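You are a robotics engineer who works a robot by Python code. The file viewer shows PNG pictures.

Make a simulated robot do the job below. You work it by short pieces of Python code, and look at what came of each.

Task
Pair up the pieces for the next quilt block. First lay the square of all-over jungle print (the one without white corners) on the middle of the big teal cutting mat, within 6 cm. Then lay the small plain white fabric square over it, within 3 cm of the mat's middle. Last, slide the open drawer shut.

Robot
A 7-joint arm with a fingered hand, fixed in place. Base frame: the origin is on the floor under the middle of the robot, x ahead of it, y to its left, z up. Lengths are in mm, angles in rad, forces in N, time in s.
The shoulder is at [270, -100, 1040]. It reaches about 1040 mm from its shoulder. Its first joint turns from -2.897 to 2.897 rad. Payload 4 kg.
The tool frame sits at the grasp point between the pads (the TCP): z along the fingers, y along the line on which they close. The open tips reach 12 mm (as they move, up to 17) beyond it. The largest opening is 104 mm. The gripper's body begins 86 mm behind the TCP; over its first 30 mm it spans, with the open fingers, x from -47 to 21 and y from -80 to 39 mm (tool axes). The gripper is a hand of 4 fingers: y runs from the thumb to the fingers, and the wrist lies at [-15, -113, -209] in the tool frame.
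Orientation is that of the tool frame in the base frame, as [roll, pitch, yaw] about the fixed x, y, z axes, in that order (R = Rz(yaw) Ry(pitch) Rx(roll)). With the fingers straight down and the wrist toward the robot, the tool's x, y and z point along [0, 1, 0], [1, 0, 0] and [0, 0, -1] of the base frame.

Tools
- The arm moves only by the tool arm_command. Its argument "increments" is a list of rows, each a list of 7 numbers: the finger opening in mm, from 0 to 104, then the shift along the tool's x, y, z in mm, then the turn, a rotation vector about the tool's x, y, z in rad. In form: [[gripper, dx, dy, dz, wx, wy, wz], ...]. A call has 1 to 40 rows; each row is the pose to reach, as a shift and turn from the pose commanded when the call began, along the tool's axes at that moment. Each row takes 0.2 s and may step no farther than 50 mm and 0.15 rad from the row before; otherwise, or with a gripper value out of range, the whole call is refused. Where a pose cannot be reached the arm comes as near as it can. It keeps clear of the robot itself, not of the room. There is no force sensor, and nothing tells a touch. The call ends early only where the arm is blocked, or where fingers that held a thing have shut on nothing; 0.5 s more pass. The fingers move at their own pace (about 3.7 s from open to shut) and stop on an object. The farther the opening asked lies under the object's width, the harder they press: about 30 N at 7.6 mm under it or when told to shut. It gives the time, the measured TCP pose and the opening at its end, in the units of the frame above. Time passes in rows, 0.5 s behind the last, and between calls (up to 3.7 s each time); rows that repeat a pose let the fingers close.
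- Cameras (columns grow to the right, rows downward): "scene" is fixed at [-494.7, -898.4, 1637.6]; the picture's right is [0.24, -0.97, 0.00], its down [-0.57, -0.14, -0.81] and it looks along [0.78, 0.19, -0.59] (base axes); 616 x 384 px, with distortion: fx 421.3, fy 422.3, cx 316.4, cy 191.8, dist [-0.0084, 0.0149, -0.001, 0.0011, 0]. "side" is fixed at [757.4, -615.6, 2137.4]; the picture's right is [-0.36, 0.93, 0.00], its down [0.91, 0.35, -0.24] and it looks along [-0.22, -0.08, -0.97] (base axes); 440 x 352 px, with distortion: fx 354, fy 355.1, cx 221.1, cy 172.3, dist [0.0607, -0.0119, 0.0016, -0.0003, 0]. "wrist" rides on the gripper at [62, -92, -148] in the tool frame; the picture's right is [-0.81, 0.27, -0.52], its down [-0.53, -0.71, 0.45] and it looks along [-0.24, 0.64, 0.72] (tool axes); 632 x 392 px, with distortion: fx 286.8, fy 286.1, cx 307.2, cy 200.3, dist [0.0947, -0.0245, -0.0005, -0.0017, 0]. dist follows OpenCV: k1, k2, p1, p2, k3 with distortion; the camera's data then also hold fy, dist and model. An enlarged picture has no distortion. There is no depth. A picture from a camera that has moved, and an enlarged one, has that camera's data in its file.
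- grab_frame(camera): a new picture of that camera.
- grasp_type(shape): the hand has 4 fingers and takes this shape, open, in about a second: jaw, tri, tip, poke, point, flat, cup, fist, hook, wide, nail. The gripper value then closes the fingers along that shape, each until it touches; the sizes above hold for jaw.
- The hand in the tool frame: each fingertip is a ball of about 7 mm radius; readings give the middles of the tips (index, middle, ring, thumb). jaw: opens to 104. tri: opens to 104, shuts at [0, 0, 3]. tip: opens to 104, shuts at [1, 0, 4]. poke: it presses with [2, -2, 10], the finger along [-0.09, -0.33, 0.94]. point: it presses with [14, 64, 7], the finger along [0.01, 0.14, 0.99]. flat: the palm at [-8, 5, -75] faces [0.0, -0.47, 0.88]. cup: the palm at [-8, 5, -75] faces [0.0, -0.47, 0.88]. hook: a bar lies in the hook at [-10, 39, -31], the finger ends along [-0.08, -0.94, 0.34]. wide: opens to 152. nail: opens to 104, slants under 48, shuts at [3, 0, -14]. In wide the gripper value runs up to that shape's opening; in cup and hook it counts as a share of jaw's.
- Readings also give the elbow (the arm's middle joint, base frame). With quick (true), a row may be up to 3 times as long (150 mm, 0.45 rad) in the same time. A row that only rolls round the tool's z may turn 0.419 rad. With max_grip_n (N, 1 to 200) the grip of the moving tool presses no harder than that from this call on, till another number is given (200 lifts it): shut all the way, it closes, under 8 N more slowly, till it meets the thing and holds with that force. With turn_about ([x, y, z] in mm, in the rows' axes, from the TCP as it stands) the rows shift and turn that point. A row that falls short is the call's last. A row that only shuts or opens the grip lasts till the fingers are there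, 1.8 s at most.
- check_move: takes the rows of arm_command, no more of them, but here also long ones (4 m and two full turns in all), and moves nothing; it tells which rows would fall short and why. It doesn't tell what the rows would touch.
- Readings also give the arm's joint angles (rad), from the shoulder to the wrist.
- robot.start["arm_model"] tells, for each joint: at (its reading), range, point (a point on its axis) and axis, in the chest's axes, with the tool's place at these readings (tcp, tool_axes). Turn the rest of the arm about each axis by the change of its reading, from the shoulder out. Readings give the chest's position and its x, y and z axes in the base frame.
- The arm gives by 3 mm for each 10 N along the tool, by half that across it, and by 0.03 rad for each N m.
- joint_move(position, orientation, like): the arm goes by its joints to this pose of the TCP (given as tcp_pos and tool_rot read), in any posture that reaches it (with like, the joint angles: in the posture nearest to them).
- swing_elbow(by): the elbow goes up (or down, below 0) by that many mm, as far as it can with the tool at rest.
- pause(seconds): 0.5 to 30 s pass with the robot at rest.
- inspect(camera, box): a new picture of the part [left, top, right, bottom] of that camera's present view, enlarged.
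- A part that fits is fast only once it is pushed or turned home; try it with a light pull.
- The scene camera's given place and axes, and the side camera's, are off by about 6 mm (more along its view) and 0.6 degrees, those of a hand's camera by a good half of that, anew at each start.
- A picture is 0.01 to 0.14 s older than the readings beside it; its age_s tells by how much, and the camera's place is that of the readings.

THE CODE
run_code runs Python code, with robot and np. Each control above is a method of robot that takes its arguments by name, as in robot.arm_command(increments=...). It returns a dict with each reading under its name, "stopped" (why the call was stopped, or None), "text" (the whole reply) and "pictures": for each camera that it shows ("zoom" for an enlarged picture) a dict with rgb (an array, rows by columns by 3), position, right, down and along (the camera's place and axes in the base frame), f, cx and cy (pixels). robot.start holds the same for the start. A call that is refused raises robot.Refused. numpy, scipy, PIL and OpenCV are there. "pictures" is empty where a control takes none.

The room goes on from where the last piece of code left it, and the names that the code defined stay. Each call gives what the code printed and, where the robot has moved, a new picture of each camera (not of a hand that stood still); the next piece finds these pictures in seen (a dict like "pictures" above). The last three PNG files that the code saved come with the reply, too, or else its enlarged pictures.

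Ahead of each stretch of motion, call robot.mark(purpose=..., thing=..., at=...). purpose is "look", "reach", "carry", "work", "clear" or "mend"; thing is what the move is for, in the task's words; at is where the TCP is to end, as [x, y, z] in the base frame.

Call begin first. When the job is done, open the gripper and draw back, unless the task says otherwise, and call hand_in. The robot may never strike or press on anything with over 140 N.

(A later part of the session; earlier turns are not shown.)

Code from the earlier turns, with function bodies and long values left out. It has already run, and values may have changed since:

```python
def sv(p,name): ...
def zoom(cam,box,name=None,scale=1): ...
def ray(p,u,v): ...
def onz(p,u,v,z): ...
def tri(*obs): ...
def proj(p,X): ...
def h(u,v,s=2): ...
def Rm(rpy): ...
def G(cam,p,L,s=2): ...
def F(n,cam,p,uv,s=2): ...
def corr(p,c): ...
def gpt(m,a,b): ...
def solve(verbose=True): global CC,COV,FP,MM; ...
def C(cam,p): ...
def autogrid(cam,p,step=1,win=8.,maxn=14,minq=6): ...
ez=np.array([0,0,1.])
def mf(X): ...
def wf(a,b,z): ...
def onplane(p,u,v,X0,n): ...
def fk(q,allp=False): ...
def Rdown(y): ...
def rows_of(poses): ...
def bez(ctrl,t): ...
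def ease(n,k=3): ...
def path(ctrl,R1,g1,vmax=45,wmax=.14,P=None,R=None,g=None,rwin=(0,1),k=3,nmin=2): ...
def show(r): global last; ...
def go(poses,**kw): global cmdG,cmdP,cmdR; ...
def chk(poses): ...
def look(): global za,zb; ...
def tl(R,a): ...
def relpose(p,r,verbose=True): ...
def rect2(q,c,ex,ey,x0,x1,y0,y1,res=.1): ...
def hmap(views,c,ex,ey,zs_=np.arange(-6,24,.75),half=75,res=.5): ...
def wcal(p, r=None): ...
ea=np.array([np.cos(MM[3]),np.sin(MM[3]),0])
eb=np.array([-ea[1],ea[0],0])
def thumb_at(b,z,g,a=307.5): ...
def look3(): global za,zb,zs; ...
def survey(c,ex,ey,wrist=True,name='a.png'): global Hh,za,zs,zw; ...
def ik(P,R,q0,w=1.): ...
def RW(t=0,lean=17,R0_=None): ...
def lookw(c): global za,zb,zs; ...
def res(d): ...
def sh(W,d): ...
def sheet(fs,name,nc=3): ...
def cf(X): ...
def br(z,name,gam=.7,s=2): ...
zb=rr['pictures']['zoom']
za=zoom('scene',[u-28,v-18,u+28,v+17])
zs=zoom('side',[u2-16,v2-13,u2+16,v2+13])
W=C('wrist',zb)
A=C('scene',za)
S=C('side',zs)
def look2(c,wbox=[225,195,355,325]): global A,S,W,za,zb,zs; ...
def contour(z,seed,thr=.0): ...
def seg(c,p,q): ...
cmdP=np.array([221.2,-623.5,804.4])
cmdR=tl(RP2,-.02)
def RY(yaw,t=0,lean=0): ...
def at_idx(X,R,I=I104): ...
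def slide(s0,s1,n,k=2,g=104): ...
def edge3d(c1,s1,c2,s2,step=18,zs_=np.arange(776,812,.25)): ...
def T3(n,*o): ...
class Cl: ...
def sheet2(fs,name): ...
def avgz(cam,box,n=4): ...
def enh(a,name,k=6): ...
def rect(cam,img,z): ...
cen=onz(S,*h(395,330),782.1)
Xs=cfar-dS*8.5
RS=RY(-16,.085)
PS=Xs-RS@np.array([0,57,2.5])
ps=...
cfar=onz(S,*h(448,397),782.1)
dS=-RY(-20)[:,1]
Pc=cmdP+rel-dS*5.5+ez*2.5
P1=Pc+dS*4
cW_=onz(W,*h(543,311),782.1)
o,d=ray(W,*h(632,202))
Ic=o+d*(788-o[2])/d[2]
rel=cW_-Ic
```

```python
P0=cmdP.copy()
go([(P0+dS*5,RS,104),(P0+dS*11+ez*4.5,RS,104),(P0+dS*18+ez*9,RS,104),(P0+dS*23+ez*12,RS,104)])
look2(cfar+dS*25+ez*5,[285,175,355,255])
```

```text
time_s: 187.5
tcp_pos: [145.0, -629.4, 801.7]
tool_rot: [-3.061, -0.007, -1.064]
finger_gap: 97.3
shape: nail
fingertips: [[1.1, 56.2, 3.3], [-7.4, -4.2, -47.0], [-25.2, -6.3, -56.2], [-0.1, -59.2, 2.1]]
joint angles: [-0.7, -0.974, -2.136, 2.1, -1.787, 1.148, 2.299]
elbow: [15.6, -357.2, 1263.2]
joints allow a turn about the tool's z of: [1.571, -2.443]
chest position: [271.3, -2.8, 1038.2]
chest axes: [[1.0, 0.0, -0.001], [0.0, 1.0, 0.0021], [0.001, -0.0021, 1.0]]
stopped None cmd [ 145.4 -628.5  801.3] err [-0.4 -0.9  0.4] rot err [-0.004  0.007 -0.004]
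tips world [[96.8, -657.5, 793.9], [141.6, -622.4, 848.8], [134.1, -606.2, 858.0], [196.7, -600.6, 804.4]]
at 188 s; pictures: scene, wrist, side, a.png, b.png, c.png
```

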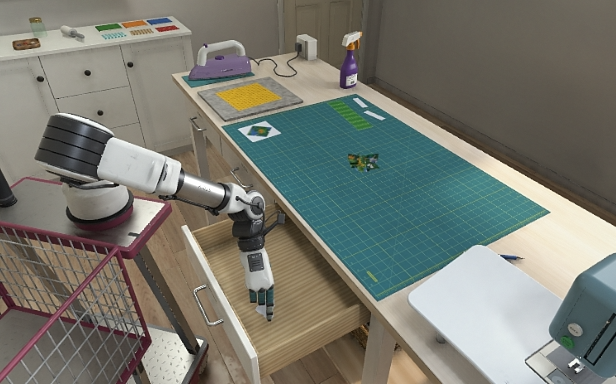

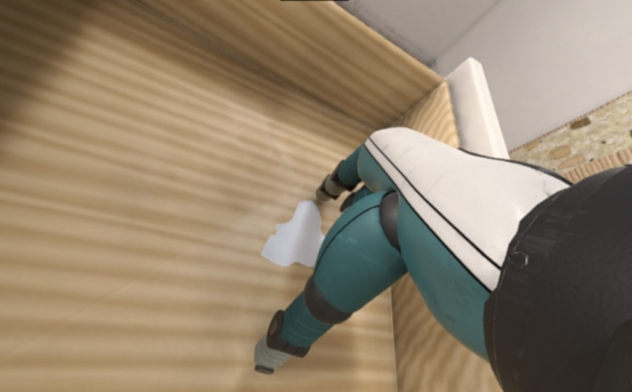

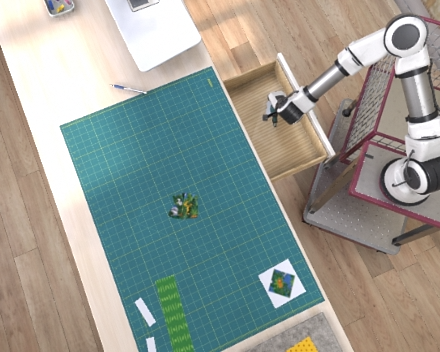

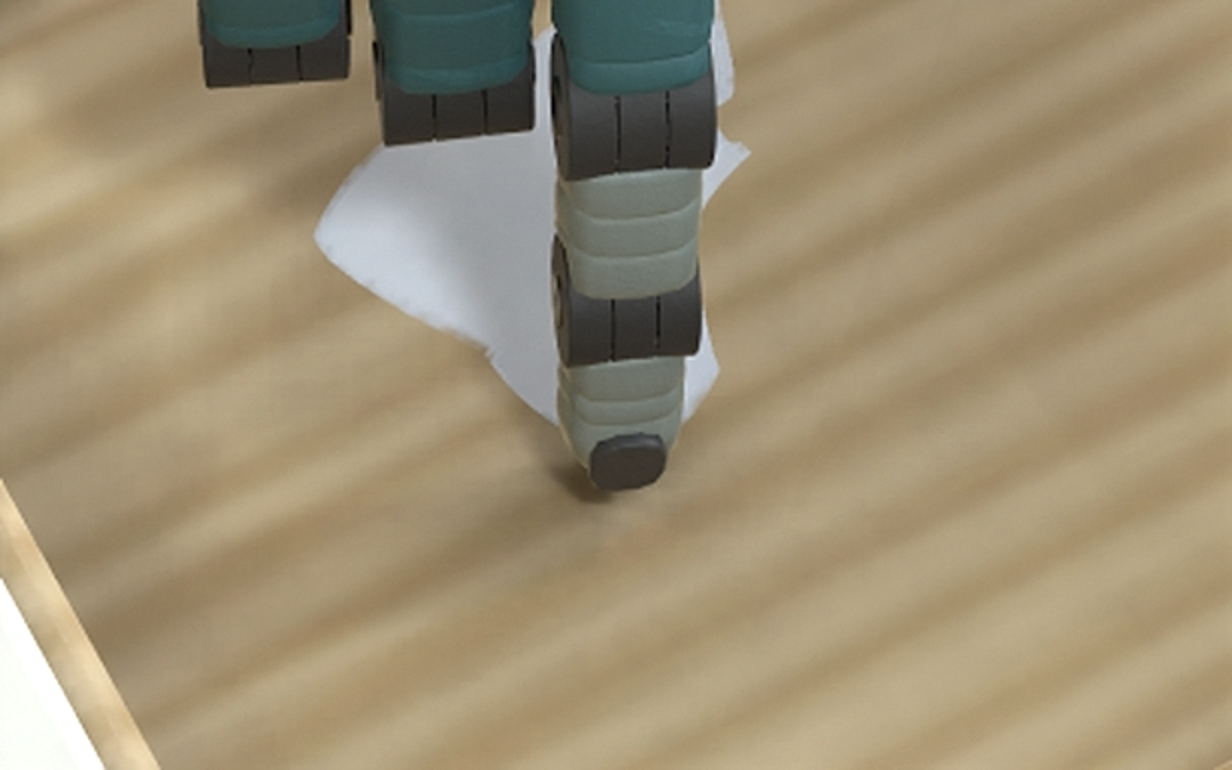

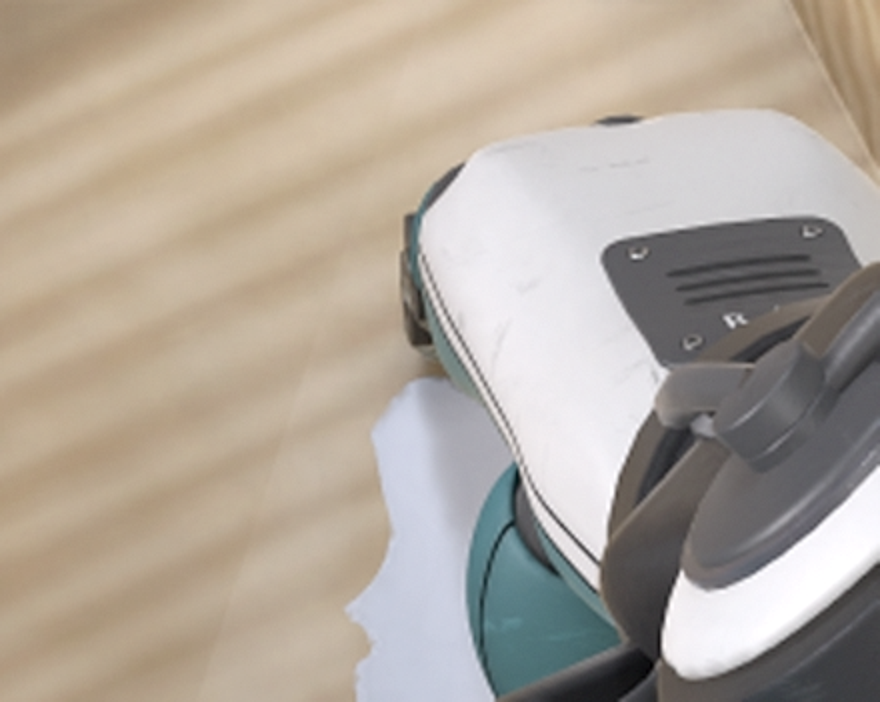

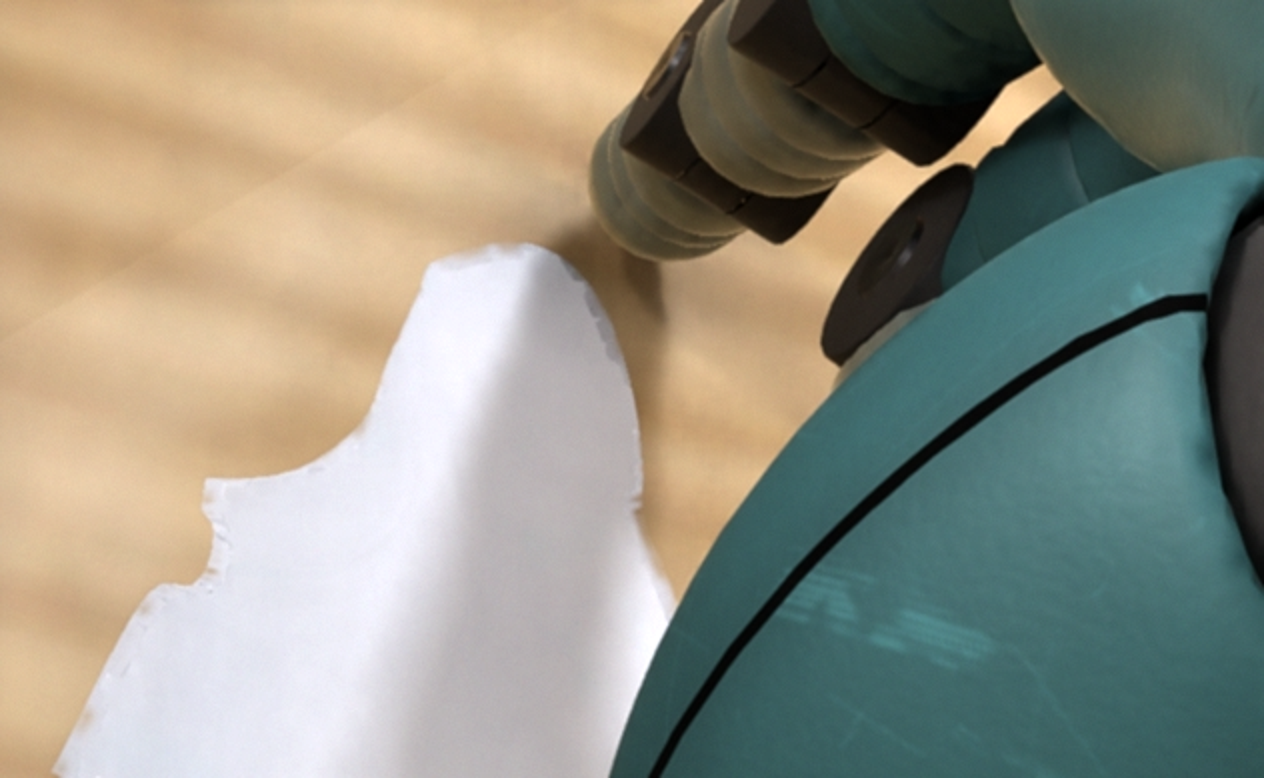

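```python
T3('lobe',(A,720,371),(S,370,434));T3('c_top',(A,752,153),(S,345,609))
T3('lobe',(A,720,371),(W,428,264));T3('c_top',(A,752,153),(W,205,479))
cA=contour(za,(400,250),.85);cS=contour(zs,(420,600),.88);cWr=contour(zb,(450,500),.78)
edge3d(A,seg(cA,(718,375),(686,420)),S,seg(cS,(370,434),(440,377)),step=10)
edge3d(A,seg(cA,(495,362),(555,424)),W,seg(cWr,(640,495),(520,244)),step=12)
print(mf(onz(W,*h(556,255),782.1)),mf(onz(S,*h(432,378),782.1)));T3('ball',(A,620,420),(W,667,182));
```

```text
lobe [ 285.5 -467.3  781.7] [0.1, 0.1]
c_top [ 261.  -451.1  782.5] [0.2, 0.2]
lobe [ 286.5 -467.3  782.9] [0.3, 0.3]
c_top [ 262.2 -451.   783.6] [0.3, 0.3]
[ 286.4 -468.   782.5] 0.7
[ 287.1 -469.1  782.2] 0.6
[ 287.7 -470.3  782. ] 0.4
[ 288.6 -471.5  782.2] 0.4
[ 289.3 -472.5  782. ] 0.7
[ 272.6 -488.9  782.8] 6.5
[ 274.4 -488.6  782.5] 0.2
[ 276.4 -488.4  782.5] 0.9
[ 278.4 -487.9  782.5] 0.9
[ 280.2 -487.4  782.5] 1.3
[ 282.  -486.9  782.8] 0.5
[ 292.2 -479.   782.1] [ 289.9 -479.9  782.1]
ball [ 294.6 -482.8  793.9] [0.5, 0.5]
at 188 s; pictures: none, as the robot has not moved
```

```python
IB=np.array([.3,57.5,2.5]);B0=cmdP+cmdR@IB;print(mf(B0))
nS=np.cross(dS,ez);nS*=np.sign(nS@eb)
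Bs=B0-dS*4+nS*1.5;Bs[2]=786.8
def bp(B,t): R=RY(-16,t);return (B-R@IB,R,104)
ps=[bp(Bs+ez*5,.07),bp(Bs+ez*1,.055),bp(Bs+dS*1.5,.05),bp(Bs+dS*5,.05),bp(Bs+dS*8.5,.1)]
for i in range(1,7): ps.append(bp(Bs+dS*(8.5+3.5*i)+ez*(1.2*i),.1+.143*i))
robot.mark(purpose='mend',thing='small plain white fabric square',at=ps[-1][0].tolist())
r=chk(ps);Pn,Rn,_=ps[-1]
for t in ([-47,39,-86],[21,39,-86],[-47,39,-129],[-39,45,-35],[62,-92,-148],[-15,-113,-209]): print(t,mf(Pn+Rn@np.array(t)))
```

```text
[ 291.4 -481.6  794. ]
11 every row is in reach
fingertips at the last pose, as now bent (base frame): [[118.0, -648.0, 794.0], [111.0, -643.0, 873.0], [97.0, -630.0, 881.0], [177.0, -615.0, 890.0]]
[-47, 39, -86] [ 314.3 -534.   860. ]
[21, 39, -86] [ 333.1 -468.6  860. ]
[-47, 39, -129] [ 348.1 -543.7  884.8]
[-39, 45, -35] [ 279.7 -515.8  825.8]
[62, -92, -148] [ 320.7 -422.4 1002.9]
[-15, -113, -209] [ 335.8 -506.9 1055.1]
at 188 s; pictures: scene, wrist, side
```

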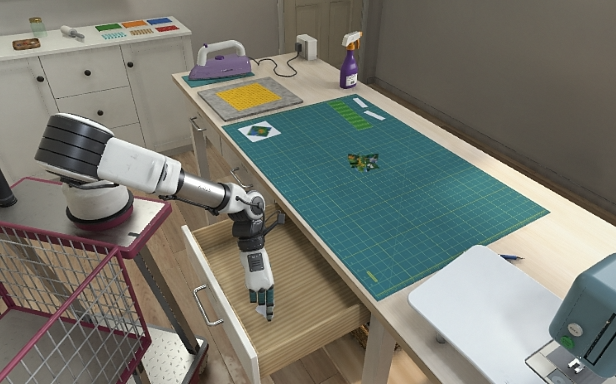

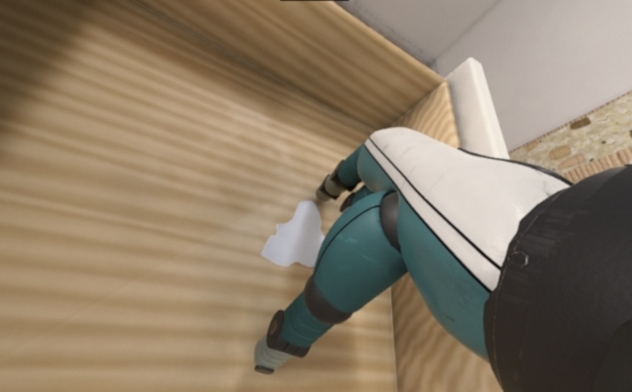

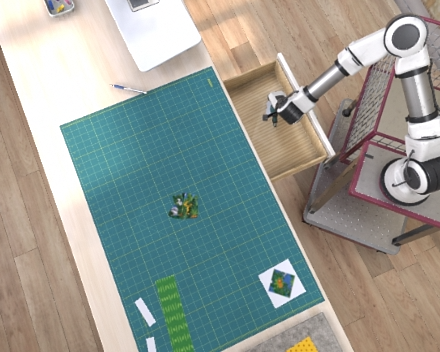

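```python
Bs[2]=785.3
ps=[bp(Bs+ez*6.5,.07),bp(Bs+ez*1.5,.06),bp(Bs+dS*1.5,.06),bp(Bs+dS*5.5,.06),bp(Bs+dS*9.5,.12)]
for i,z in enumerate((.3,1.8,3.8,5.8,7.4,8.5),1): ps.append(bp(Bs+dS*(9.5+3.5*i)+ez*z,.12+.143*i))
go(ps,max_grip_n=1)
look2(Bs+dS*40,[275,175,355,275])
```

```text
time_s: 190.6
tcp_pos: [146.1, -631.9, 843.8]
tool_rot: [-2.158, -0.004, -1.061]
finger_gap: 100.1
shape: nail
fingertips: [[1.4, 54.2, 3.6], [-7.4, -4.2, -47.0], [-25.2, -6.3, -56.2], [-0.1, -59.2, 2.1]]
joint angles: [-0.496, -1.23, -1.92, 1.602, -0.869, 1.278, 1.356]
elbow: [-67.5, -322.8, 1171.4]
joints allow a turn about the tool's z of: [1.396, -2.967]
chest position: [271.1, -3.0, 1038.2]
chest axes: [[1.0, 0.0001, -0.0007], [-0.0001, 1.0, 0.0022], [0.0007, -0.0022, 1.0]]
stopped None cmd [ 146.4 -631.8  842.9] err [-0.3 -0.1  0.9] rot err [ 0.006 -0.003 -0.007]
tips world [[123.3, -646.5, 796.7], [110.3, -643.3, 873.3], [95.9, -630.9, 880.1], [176.1, -614.8, 891.9]]
at 191 s; pictures: scene, wrist, side, a.png, b.png, c.png
```

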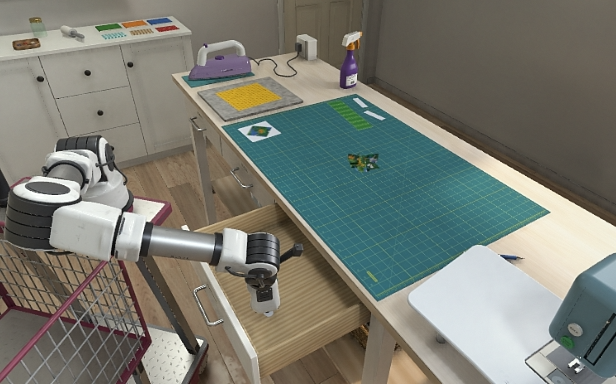

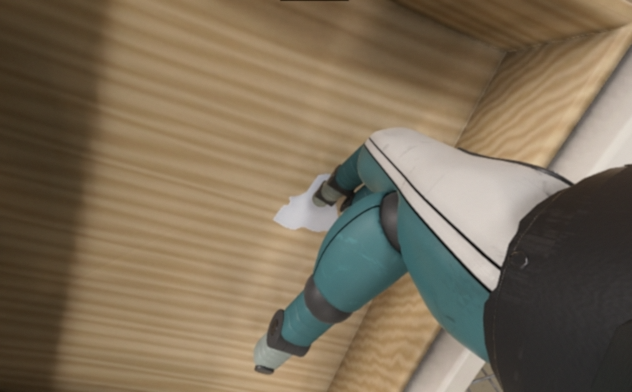

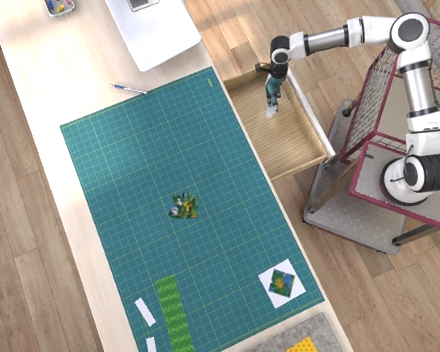

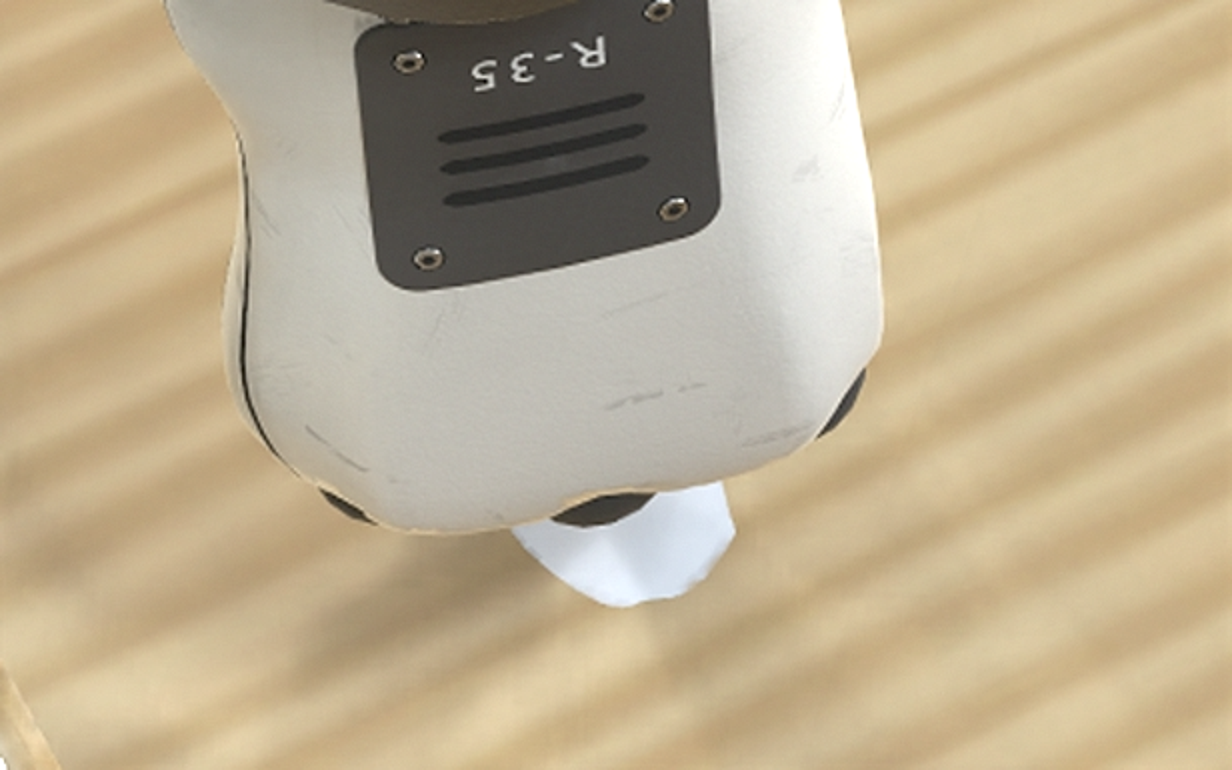

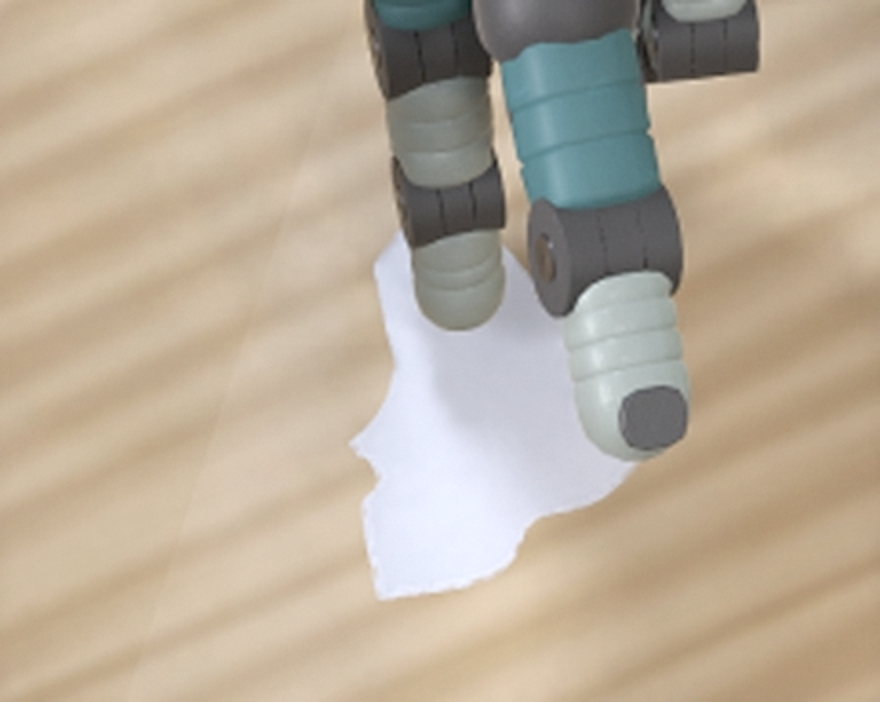

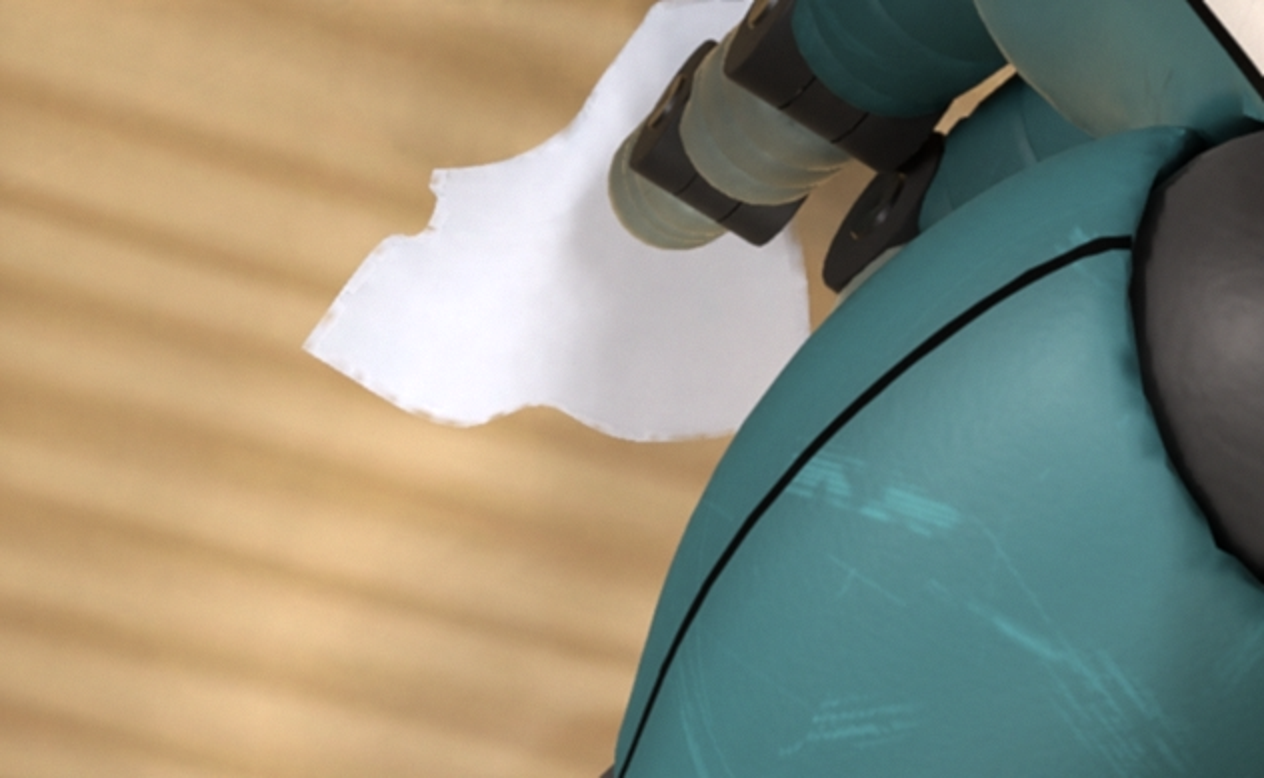

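```python
tipc=onz(A,*h(632,606),782.1);cS=contour(zs,(420,500),.88)
cen=onz(S,*h(480,430),782.1);print(mf(tipc),mf(cen));d=cen-tipc;print(np.degrees(np.arctan2(-d@eb,-d@ea)))
Bs=tipc-dS*7.5;Bs[2]=782.0
Pn,Rn,_=bp(Bs,.075)
robot.mark(purpose='mend',thing='small plain white fabric square',at=Pn.tolist())
B0=cmdP+cmdR@IB;ps=[]
for e in ease(9,2): ps.append(bp(bez([B0,B0+ez*14,Bs+ez*24,Bs+ez*13],e),.978+(.075-.978)*e))
ps+=[bp(Bs+ez*z,.075) for z in (8.5,4.5,1.5,0)]
chk(ps);go(ps,max_grip_n=1)
look2(Bs+dS*15+ez*5,[285,175,355,255])
```

```text
[ 281.5 -478.7  782.1] [ 247.6 -467.7  782.1]
-17.960499247487842
13 every row is in reach
fingertips at the last pose, as now bent (base frame): [[101.0, -654.0, 781.0], [144.0, -620.0, 836.0], [138.0, -604.0, 846.0], [199.0, -599.0, 792.0]]
time_s: 193.4
tcp_pos: [148.0, -627.5, 792.1]
tool_rot: [-3.079, -0.003, -1.057]
finger_gap: 104.2
shape: nail
fingertips: [[-0.4, 59.9, 1.4], [-7.4, -4.2, -47.0], [-25.2, -6.3, -56.2], [-0.1, -59.2, 2.1]]
joint angles: [-0.752, -0.949, -2.206, 2.108, -1.799, 1.112, 2.347]
elbow: [28.5, -367.1, 1269.7]
joints allow a turn about the tool's z of: [1.571, -2.443]
chest position: [271.4, -2.4, 1038.2]
chest axes: [[1.0, 0.0001, -0.001], [-0.0001, 1.0, 0.0017], [0.001, -0.0017, 1.0]]
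stopped None cmd [ 147.8 -626.7  788.8] err [ 0.2 -0.8  3.3] rot err [-0.012  0.002 -0.011]
tips world [[95.8, -656.5, 787.0], [145.4, -620.3, 839.2], [137.9, -604.0, 848.5], [199.5, -598.3, 793.7]]
at 193 s; pictures: scene, wrist, side, a.png, b.png, c.png
```

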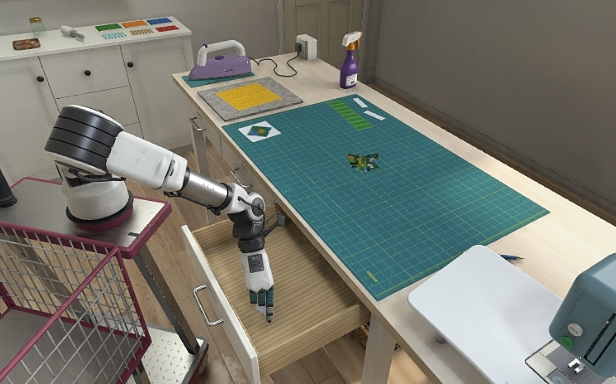

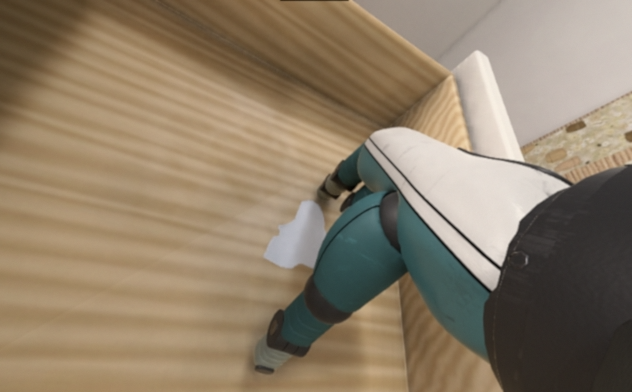

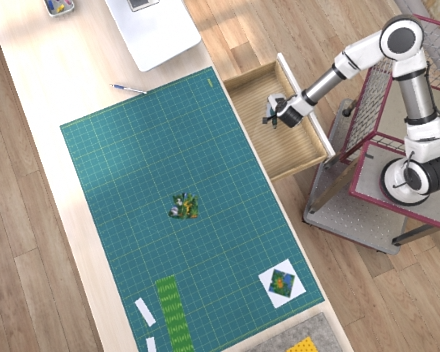

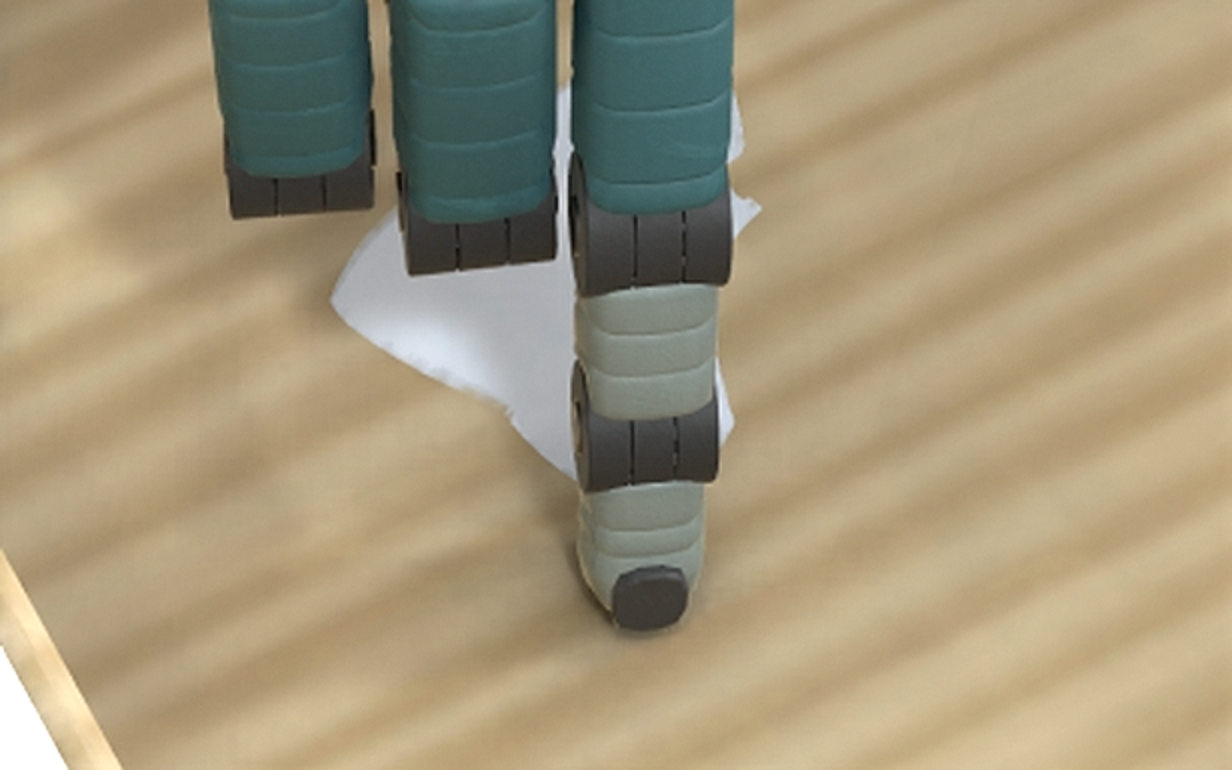

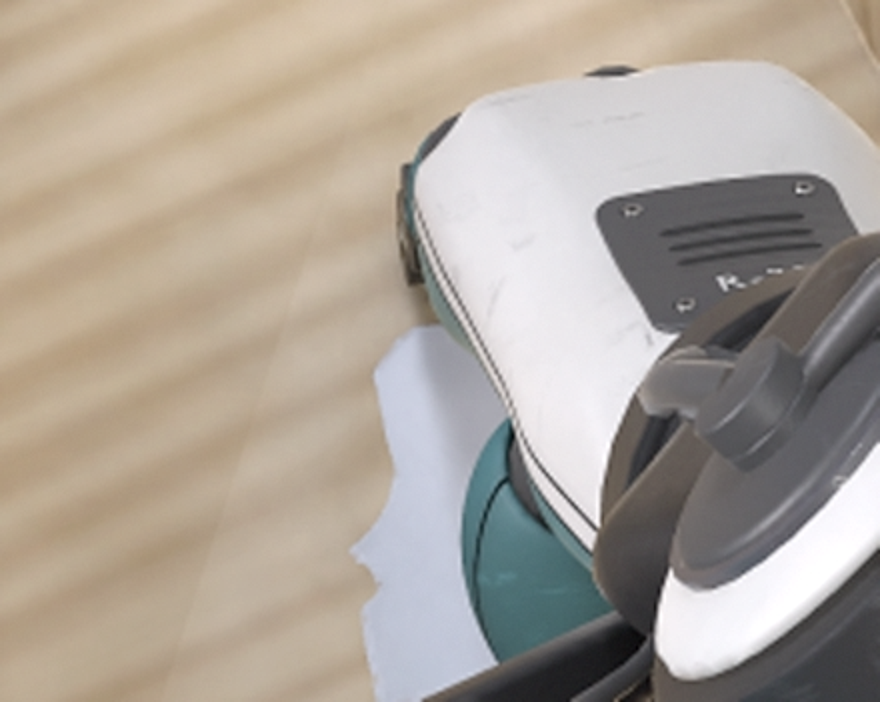

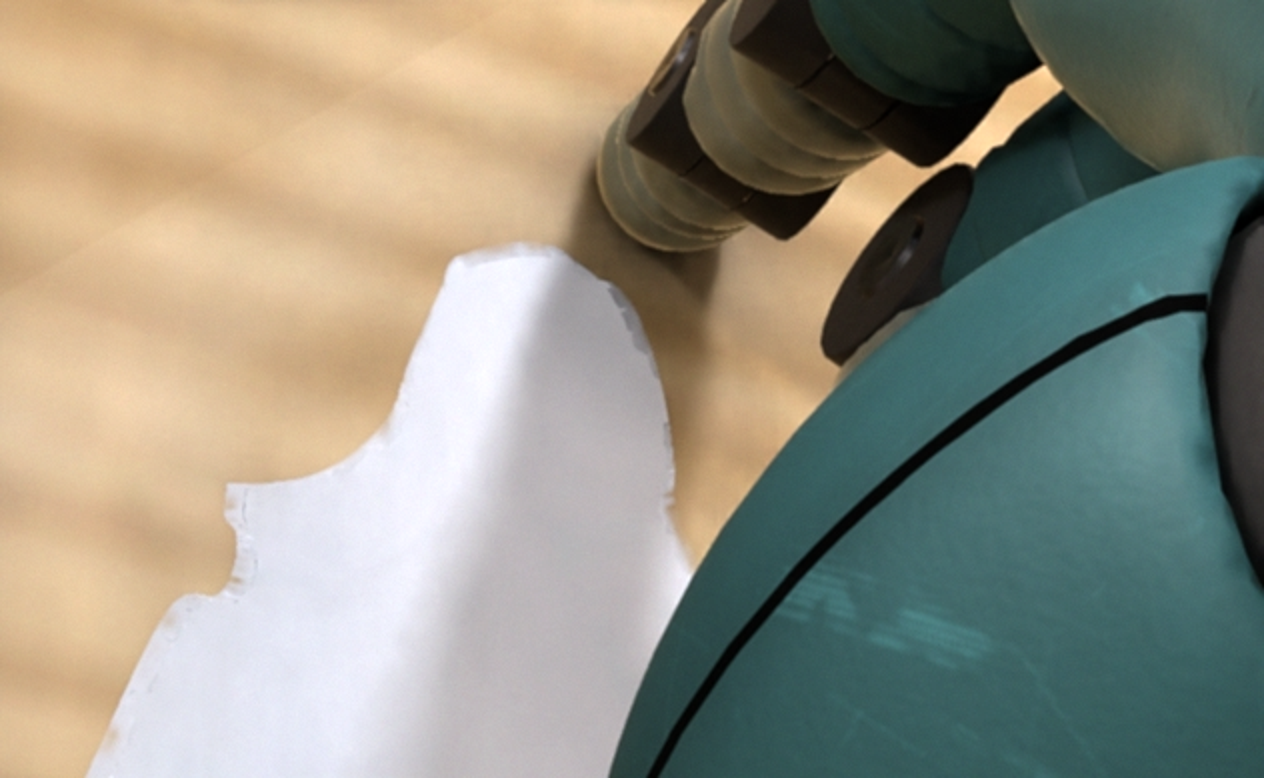

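```python
print(cmdP, Bs, dS, IB, mf(Bs))
print(last['text'])
look2(wf(265,-472,782),[200,100,460,300])
```

```text
[ 147.759 -626.675  788.801] [  97.834 -654.492  782.   ] [ 0.908  0.42  -0.   ] [ 0.3 57.5  2.5] [ 288.5 -481.3  782. ]
time_s: 193.4
tcp_pos: [148.0, -627.5, 792.1]
tool_rot: [-3.079, -0.003, -1.057]
finger_gap: 104.2
shape: nail
fingertips: [[-0.4, 59.9, 1.4], [-7.4, -4.2, -47.0], [-25.2, -6.3, -56.2], [-0.1, -59.2, 2.1]]
joint angles: [-0.752, -0.949, -2.206, 2.108, -1.799, 1.112, 2.347]
elbow: [28.5, -367.1, 1269.7]
joints allow a turn about the tool's z of: [1.571, -2.443]
chest position: [271.4, -2.4, 1038.2]
chest axes: [[1.0, 0.0001, -0.001], [-0.0001, 1.0, 0.0017], [0.001, -0.0017, 1.0]]
at 193 s; pictures: a.png, b.png, c.png
```

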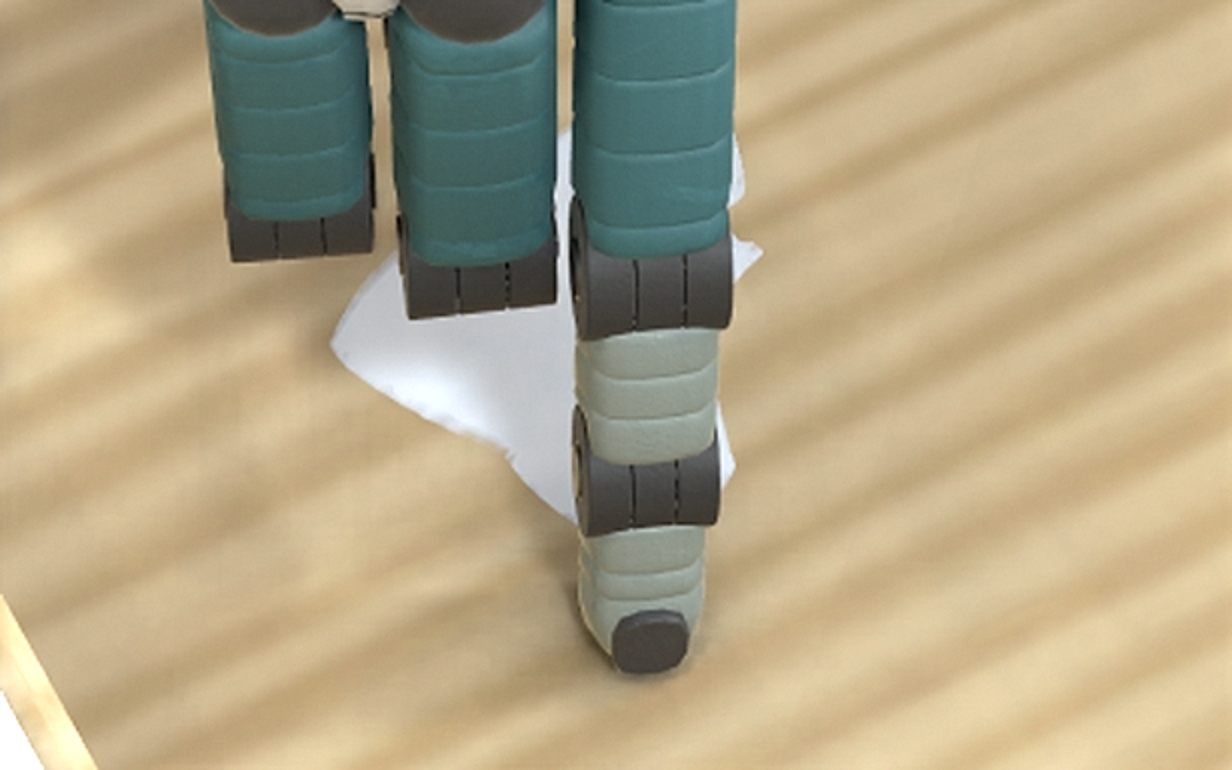

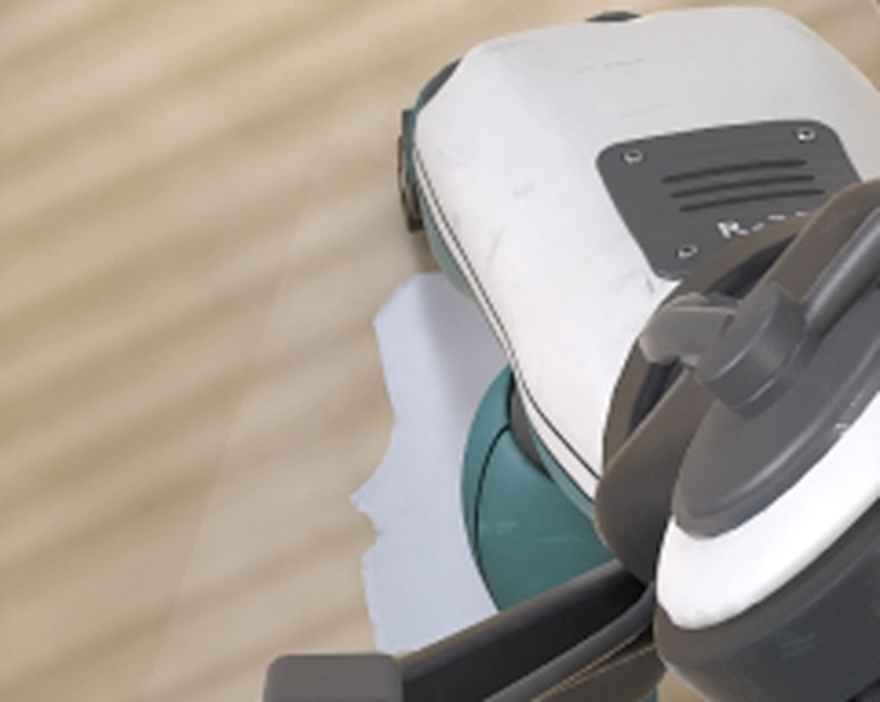

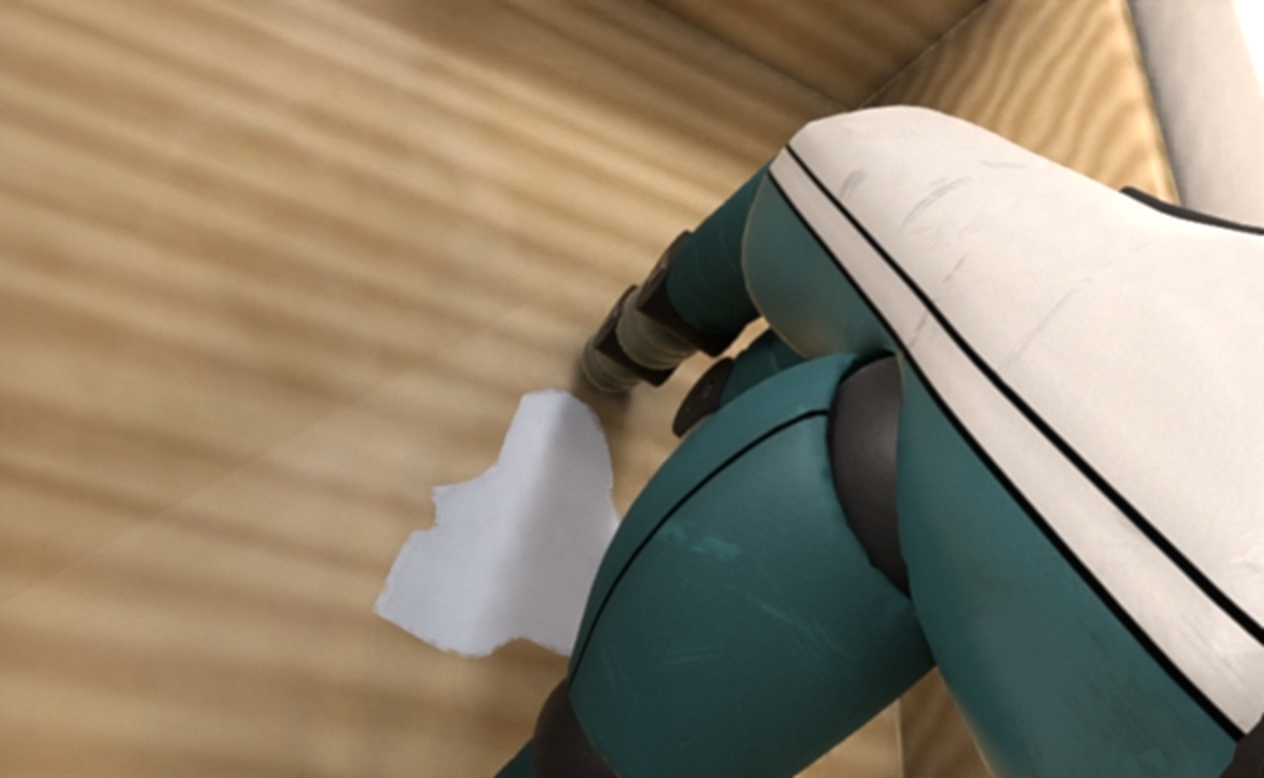

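```python
fw=[4,9,15,21,27,33,39,45,50,55,60,64,68,72,75,78,80]
zz=[782,782,784.3,786.8,789.2,791,792,792.6,793,793,793,793,793,793,793,793,793]
tt=[.075,.075,.075,.08,.10,.14,.19,.25,.32,.40,.48,.56,.64,.72,.79,.85,.88]
poses=[]
for f,z,t in zip(fw,zz,tt):
    B=Bs+dS*f;B[2]=z;poses.append(bp(B,t))
r=chk(poses)
print(mf(poses[-1][0]))
robot.mark(purpose='reach',thing='small plain white fabric square',at=list(map(float,poses[-1][0])))
r=go(poses,max_grip_n=1)
Bn=B.copy();print(mf(Bn))
look2(Bn+dS*20-[0,0,10],[225,150,385,310])
```

```text
17 every row is in reach
fingertips at the last pose, as now bent (base frame): [[169.0, -622.0, 792.0], [167.0, -613.0, 872.0], [154.0, -601.0, 880.0], [235.0, -585.0, 884.0]]
[ 179.9 -444.6  838.9]
time_s: 197.3
tcp_pos: [200.8, -605.5, 839.5]
tool_rot: [-2.263, -0.006, -1.064]
finger_gap: 104.2
shape: nail
fingertips: [[0.5, 59.9, 2.4], [-7.4, -4.2, -47.0], [-25.2, -6.3, -56.2], [-0.1, -59.2, 2.1]]
joint angles: [-0.497, -1.171, -1.894, 1.827, -0.988, 1.157, 1.585]
elbow: [-57.8, -322.7, 1190.8]
joints allow a turn about the tool's z of: [1.92, -3.491]
chest position: [271.1, -2.8, 1038.2]
chest axes: [[1.0, 0.0, -0.0008], [0.0, 1.0, 0.0021], [0.0008, -0.0021, 1.0]]
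stopped None cmd [ 200.7 -603.9  838.9] err [ 0.1 -1.6  0.6] rot err [-0.001  0.001 -0.007]
tips world [[169.4, -623.8, 791.9], [167.8, -615.1, 872.7], [154.1, -602.3, 880.1], [235.1, -586.1, 883.7]]
[ 213.4 -453.9  793. ]
at 197 s; pictures: scene, wrist, side, a.png, b.png, c.png
```

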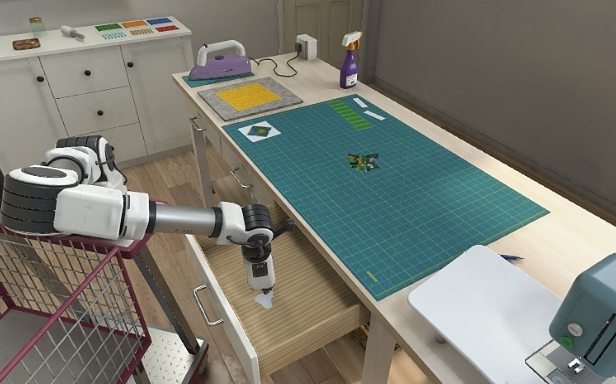

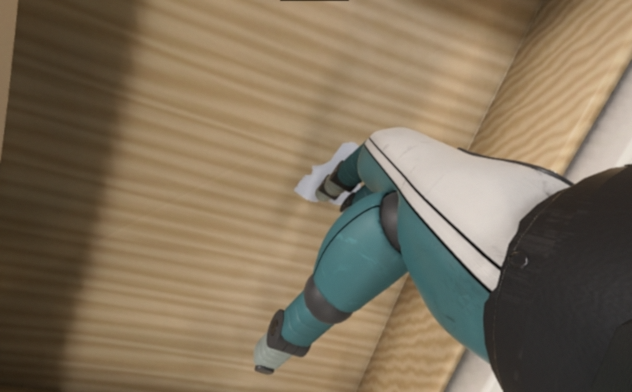

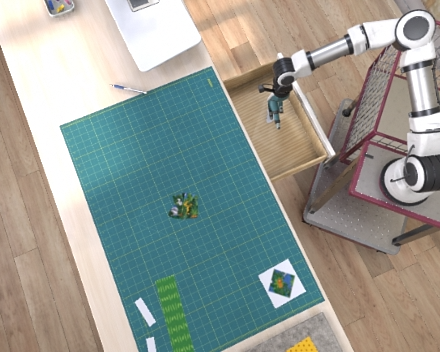

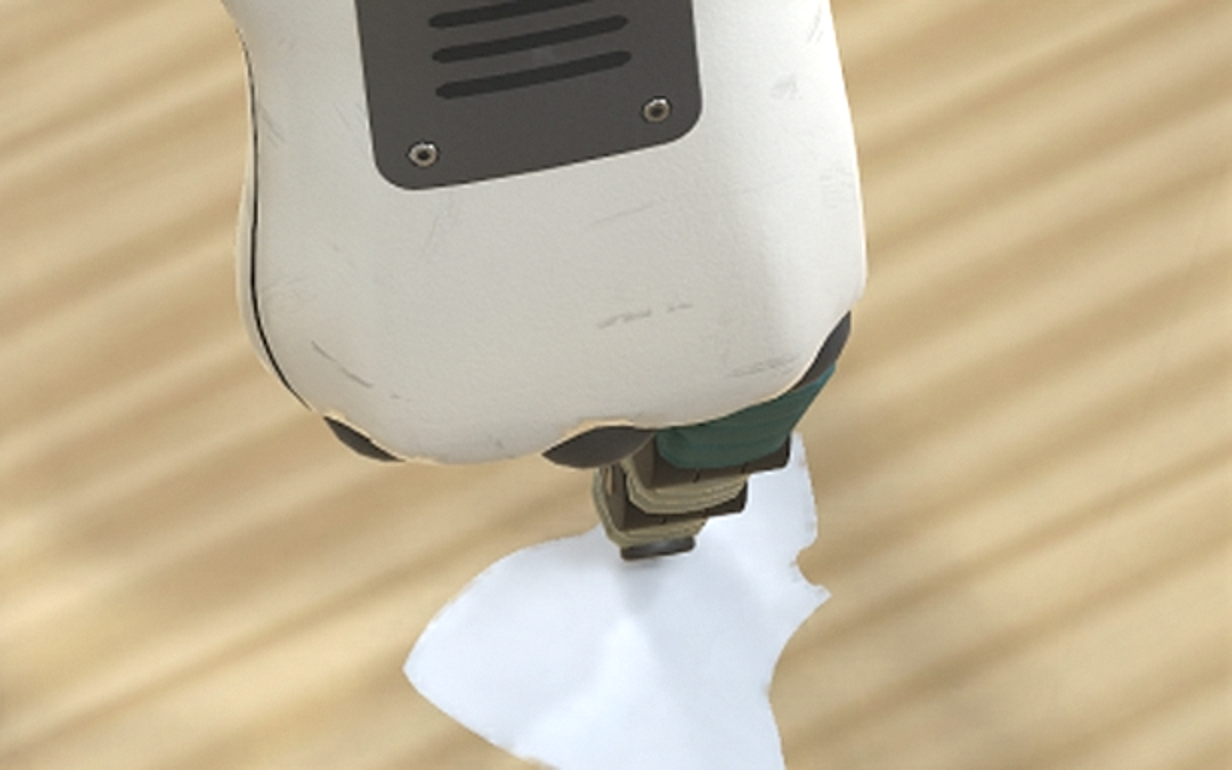

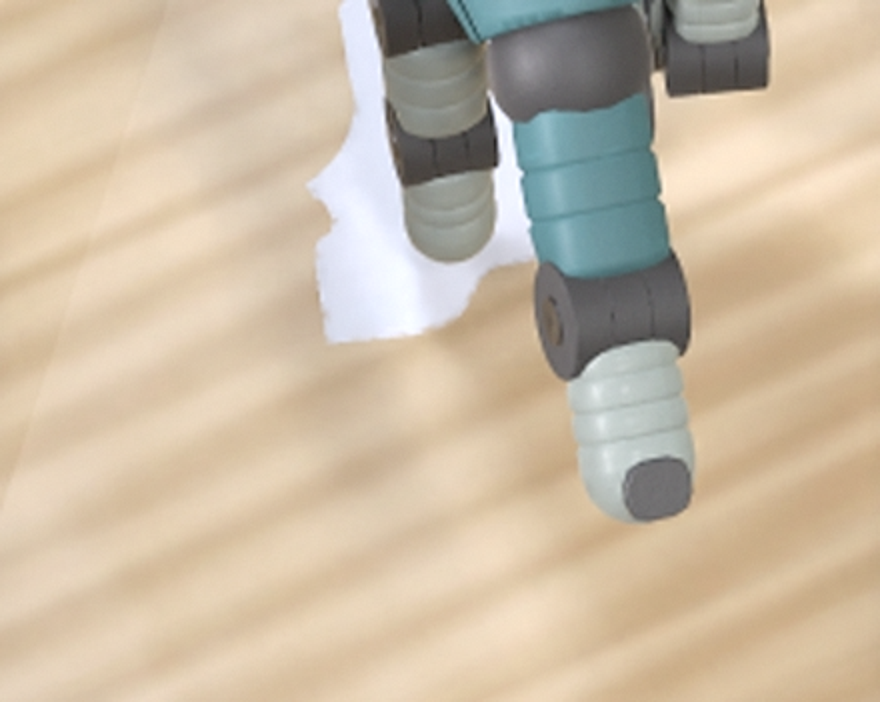

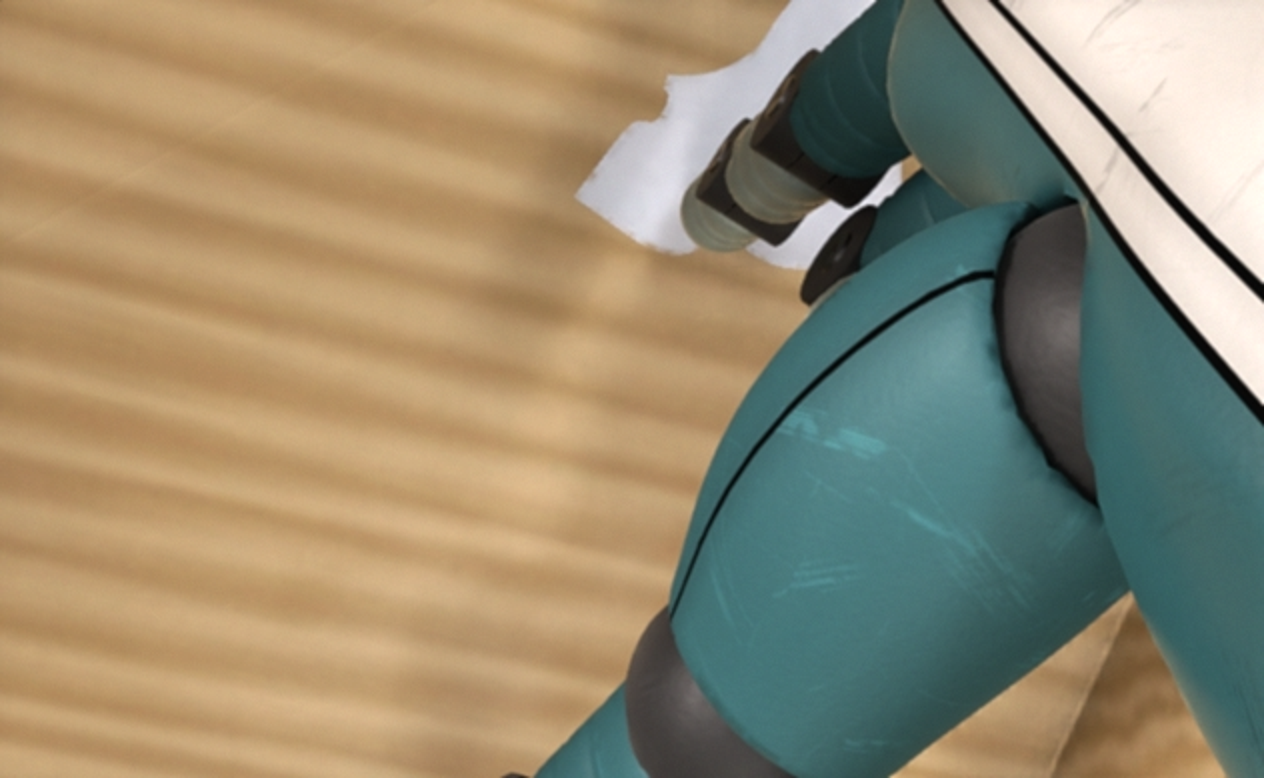

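```python
look2(wf(228,-460,783),[285,130,375,215])
```

```text
at 197 s; pictures: a.png, b.png, c.png
```

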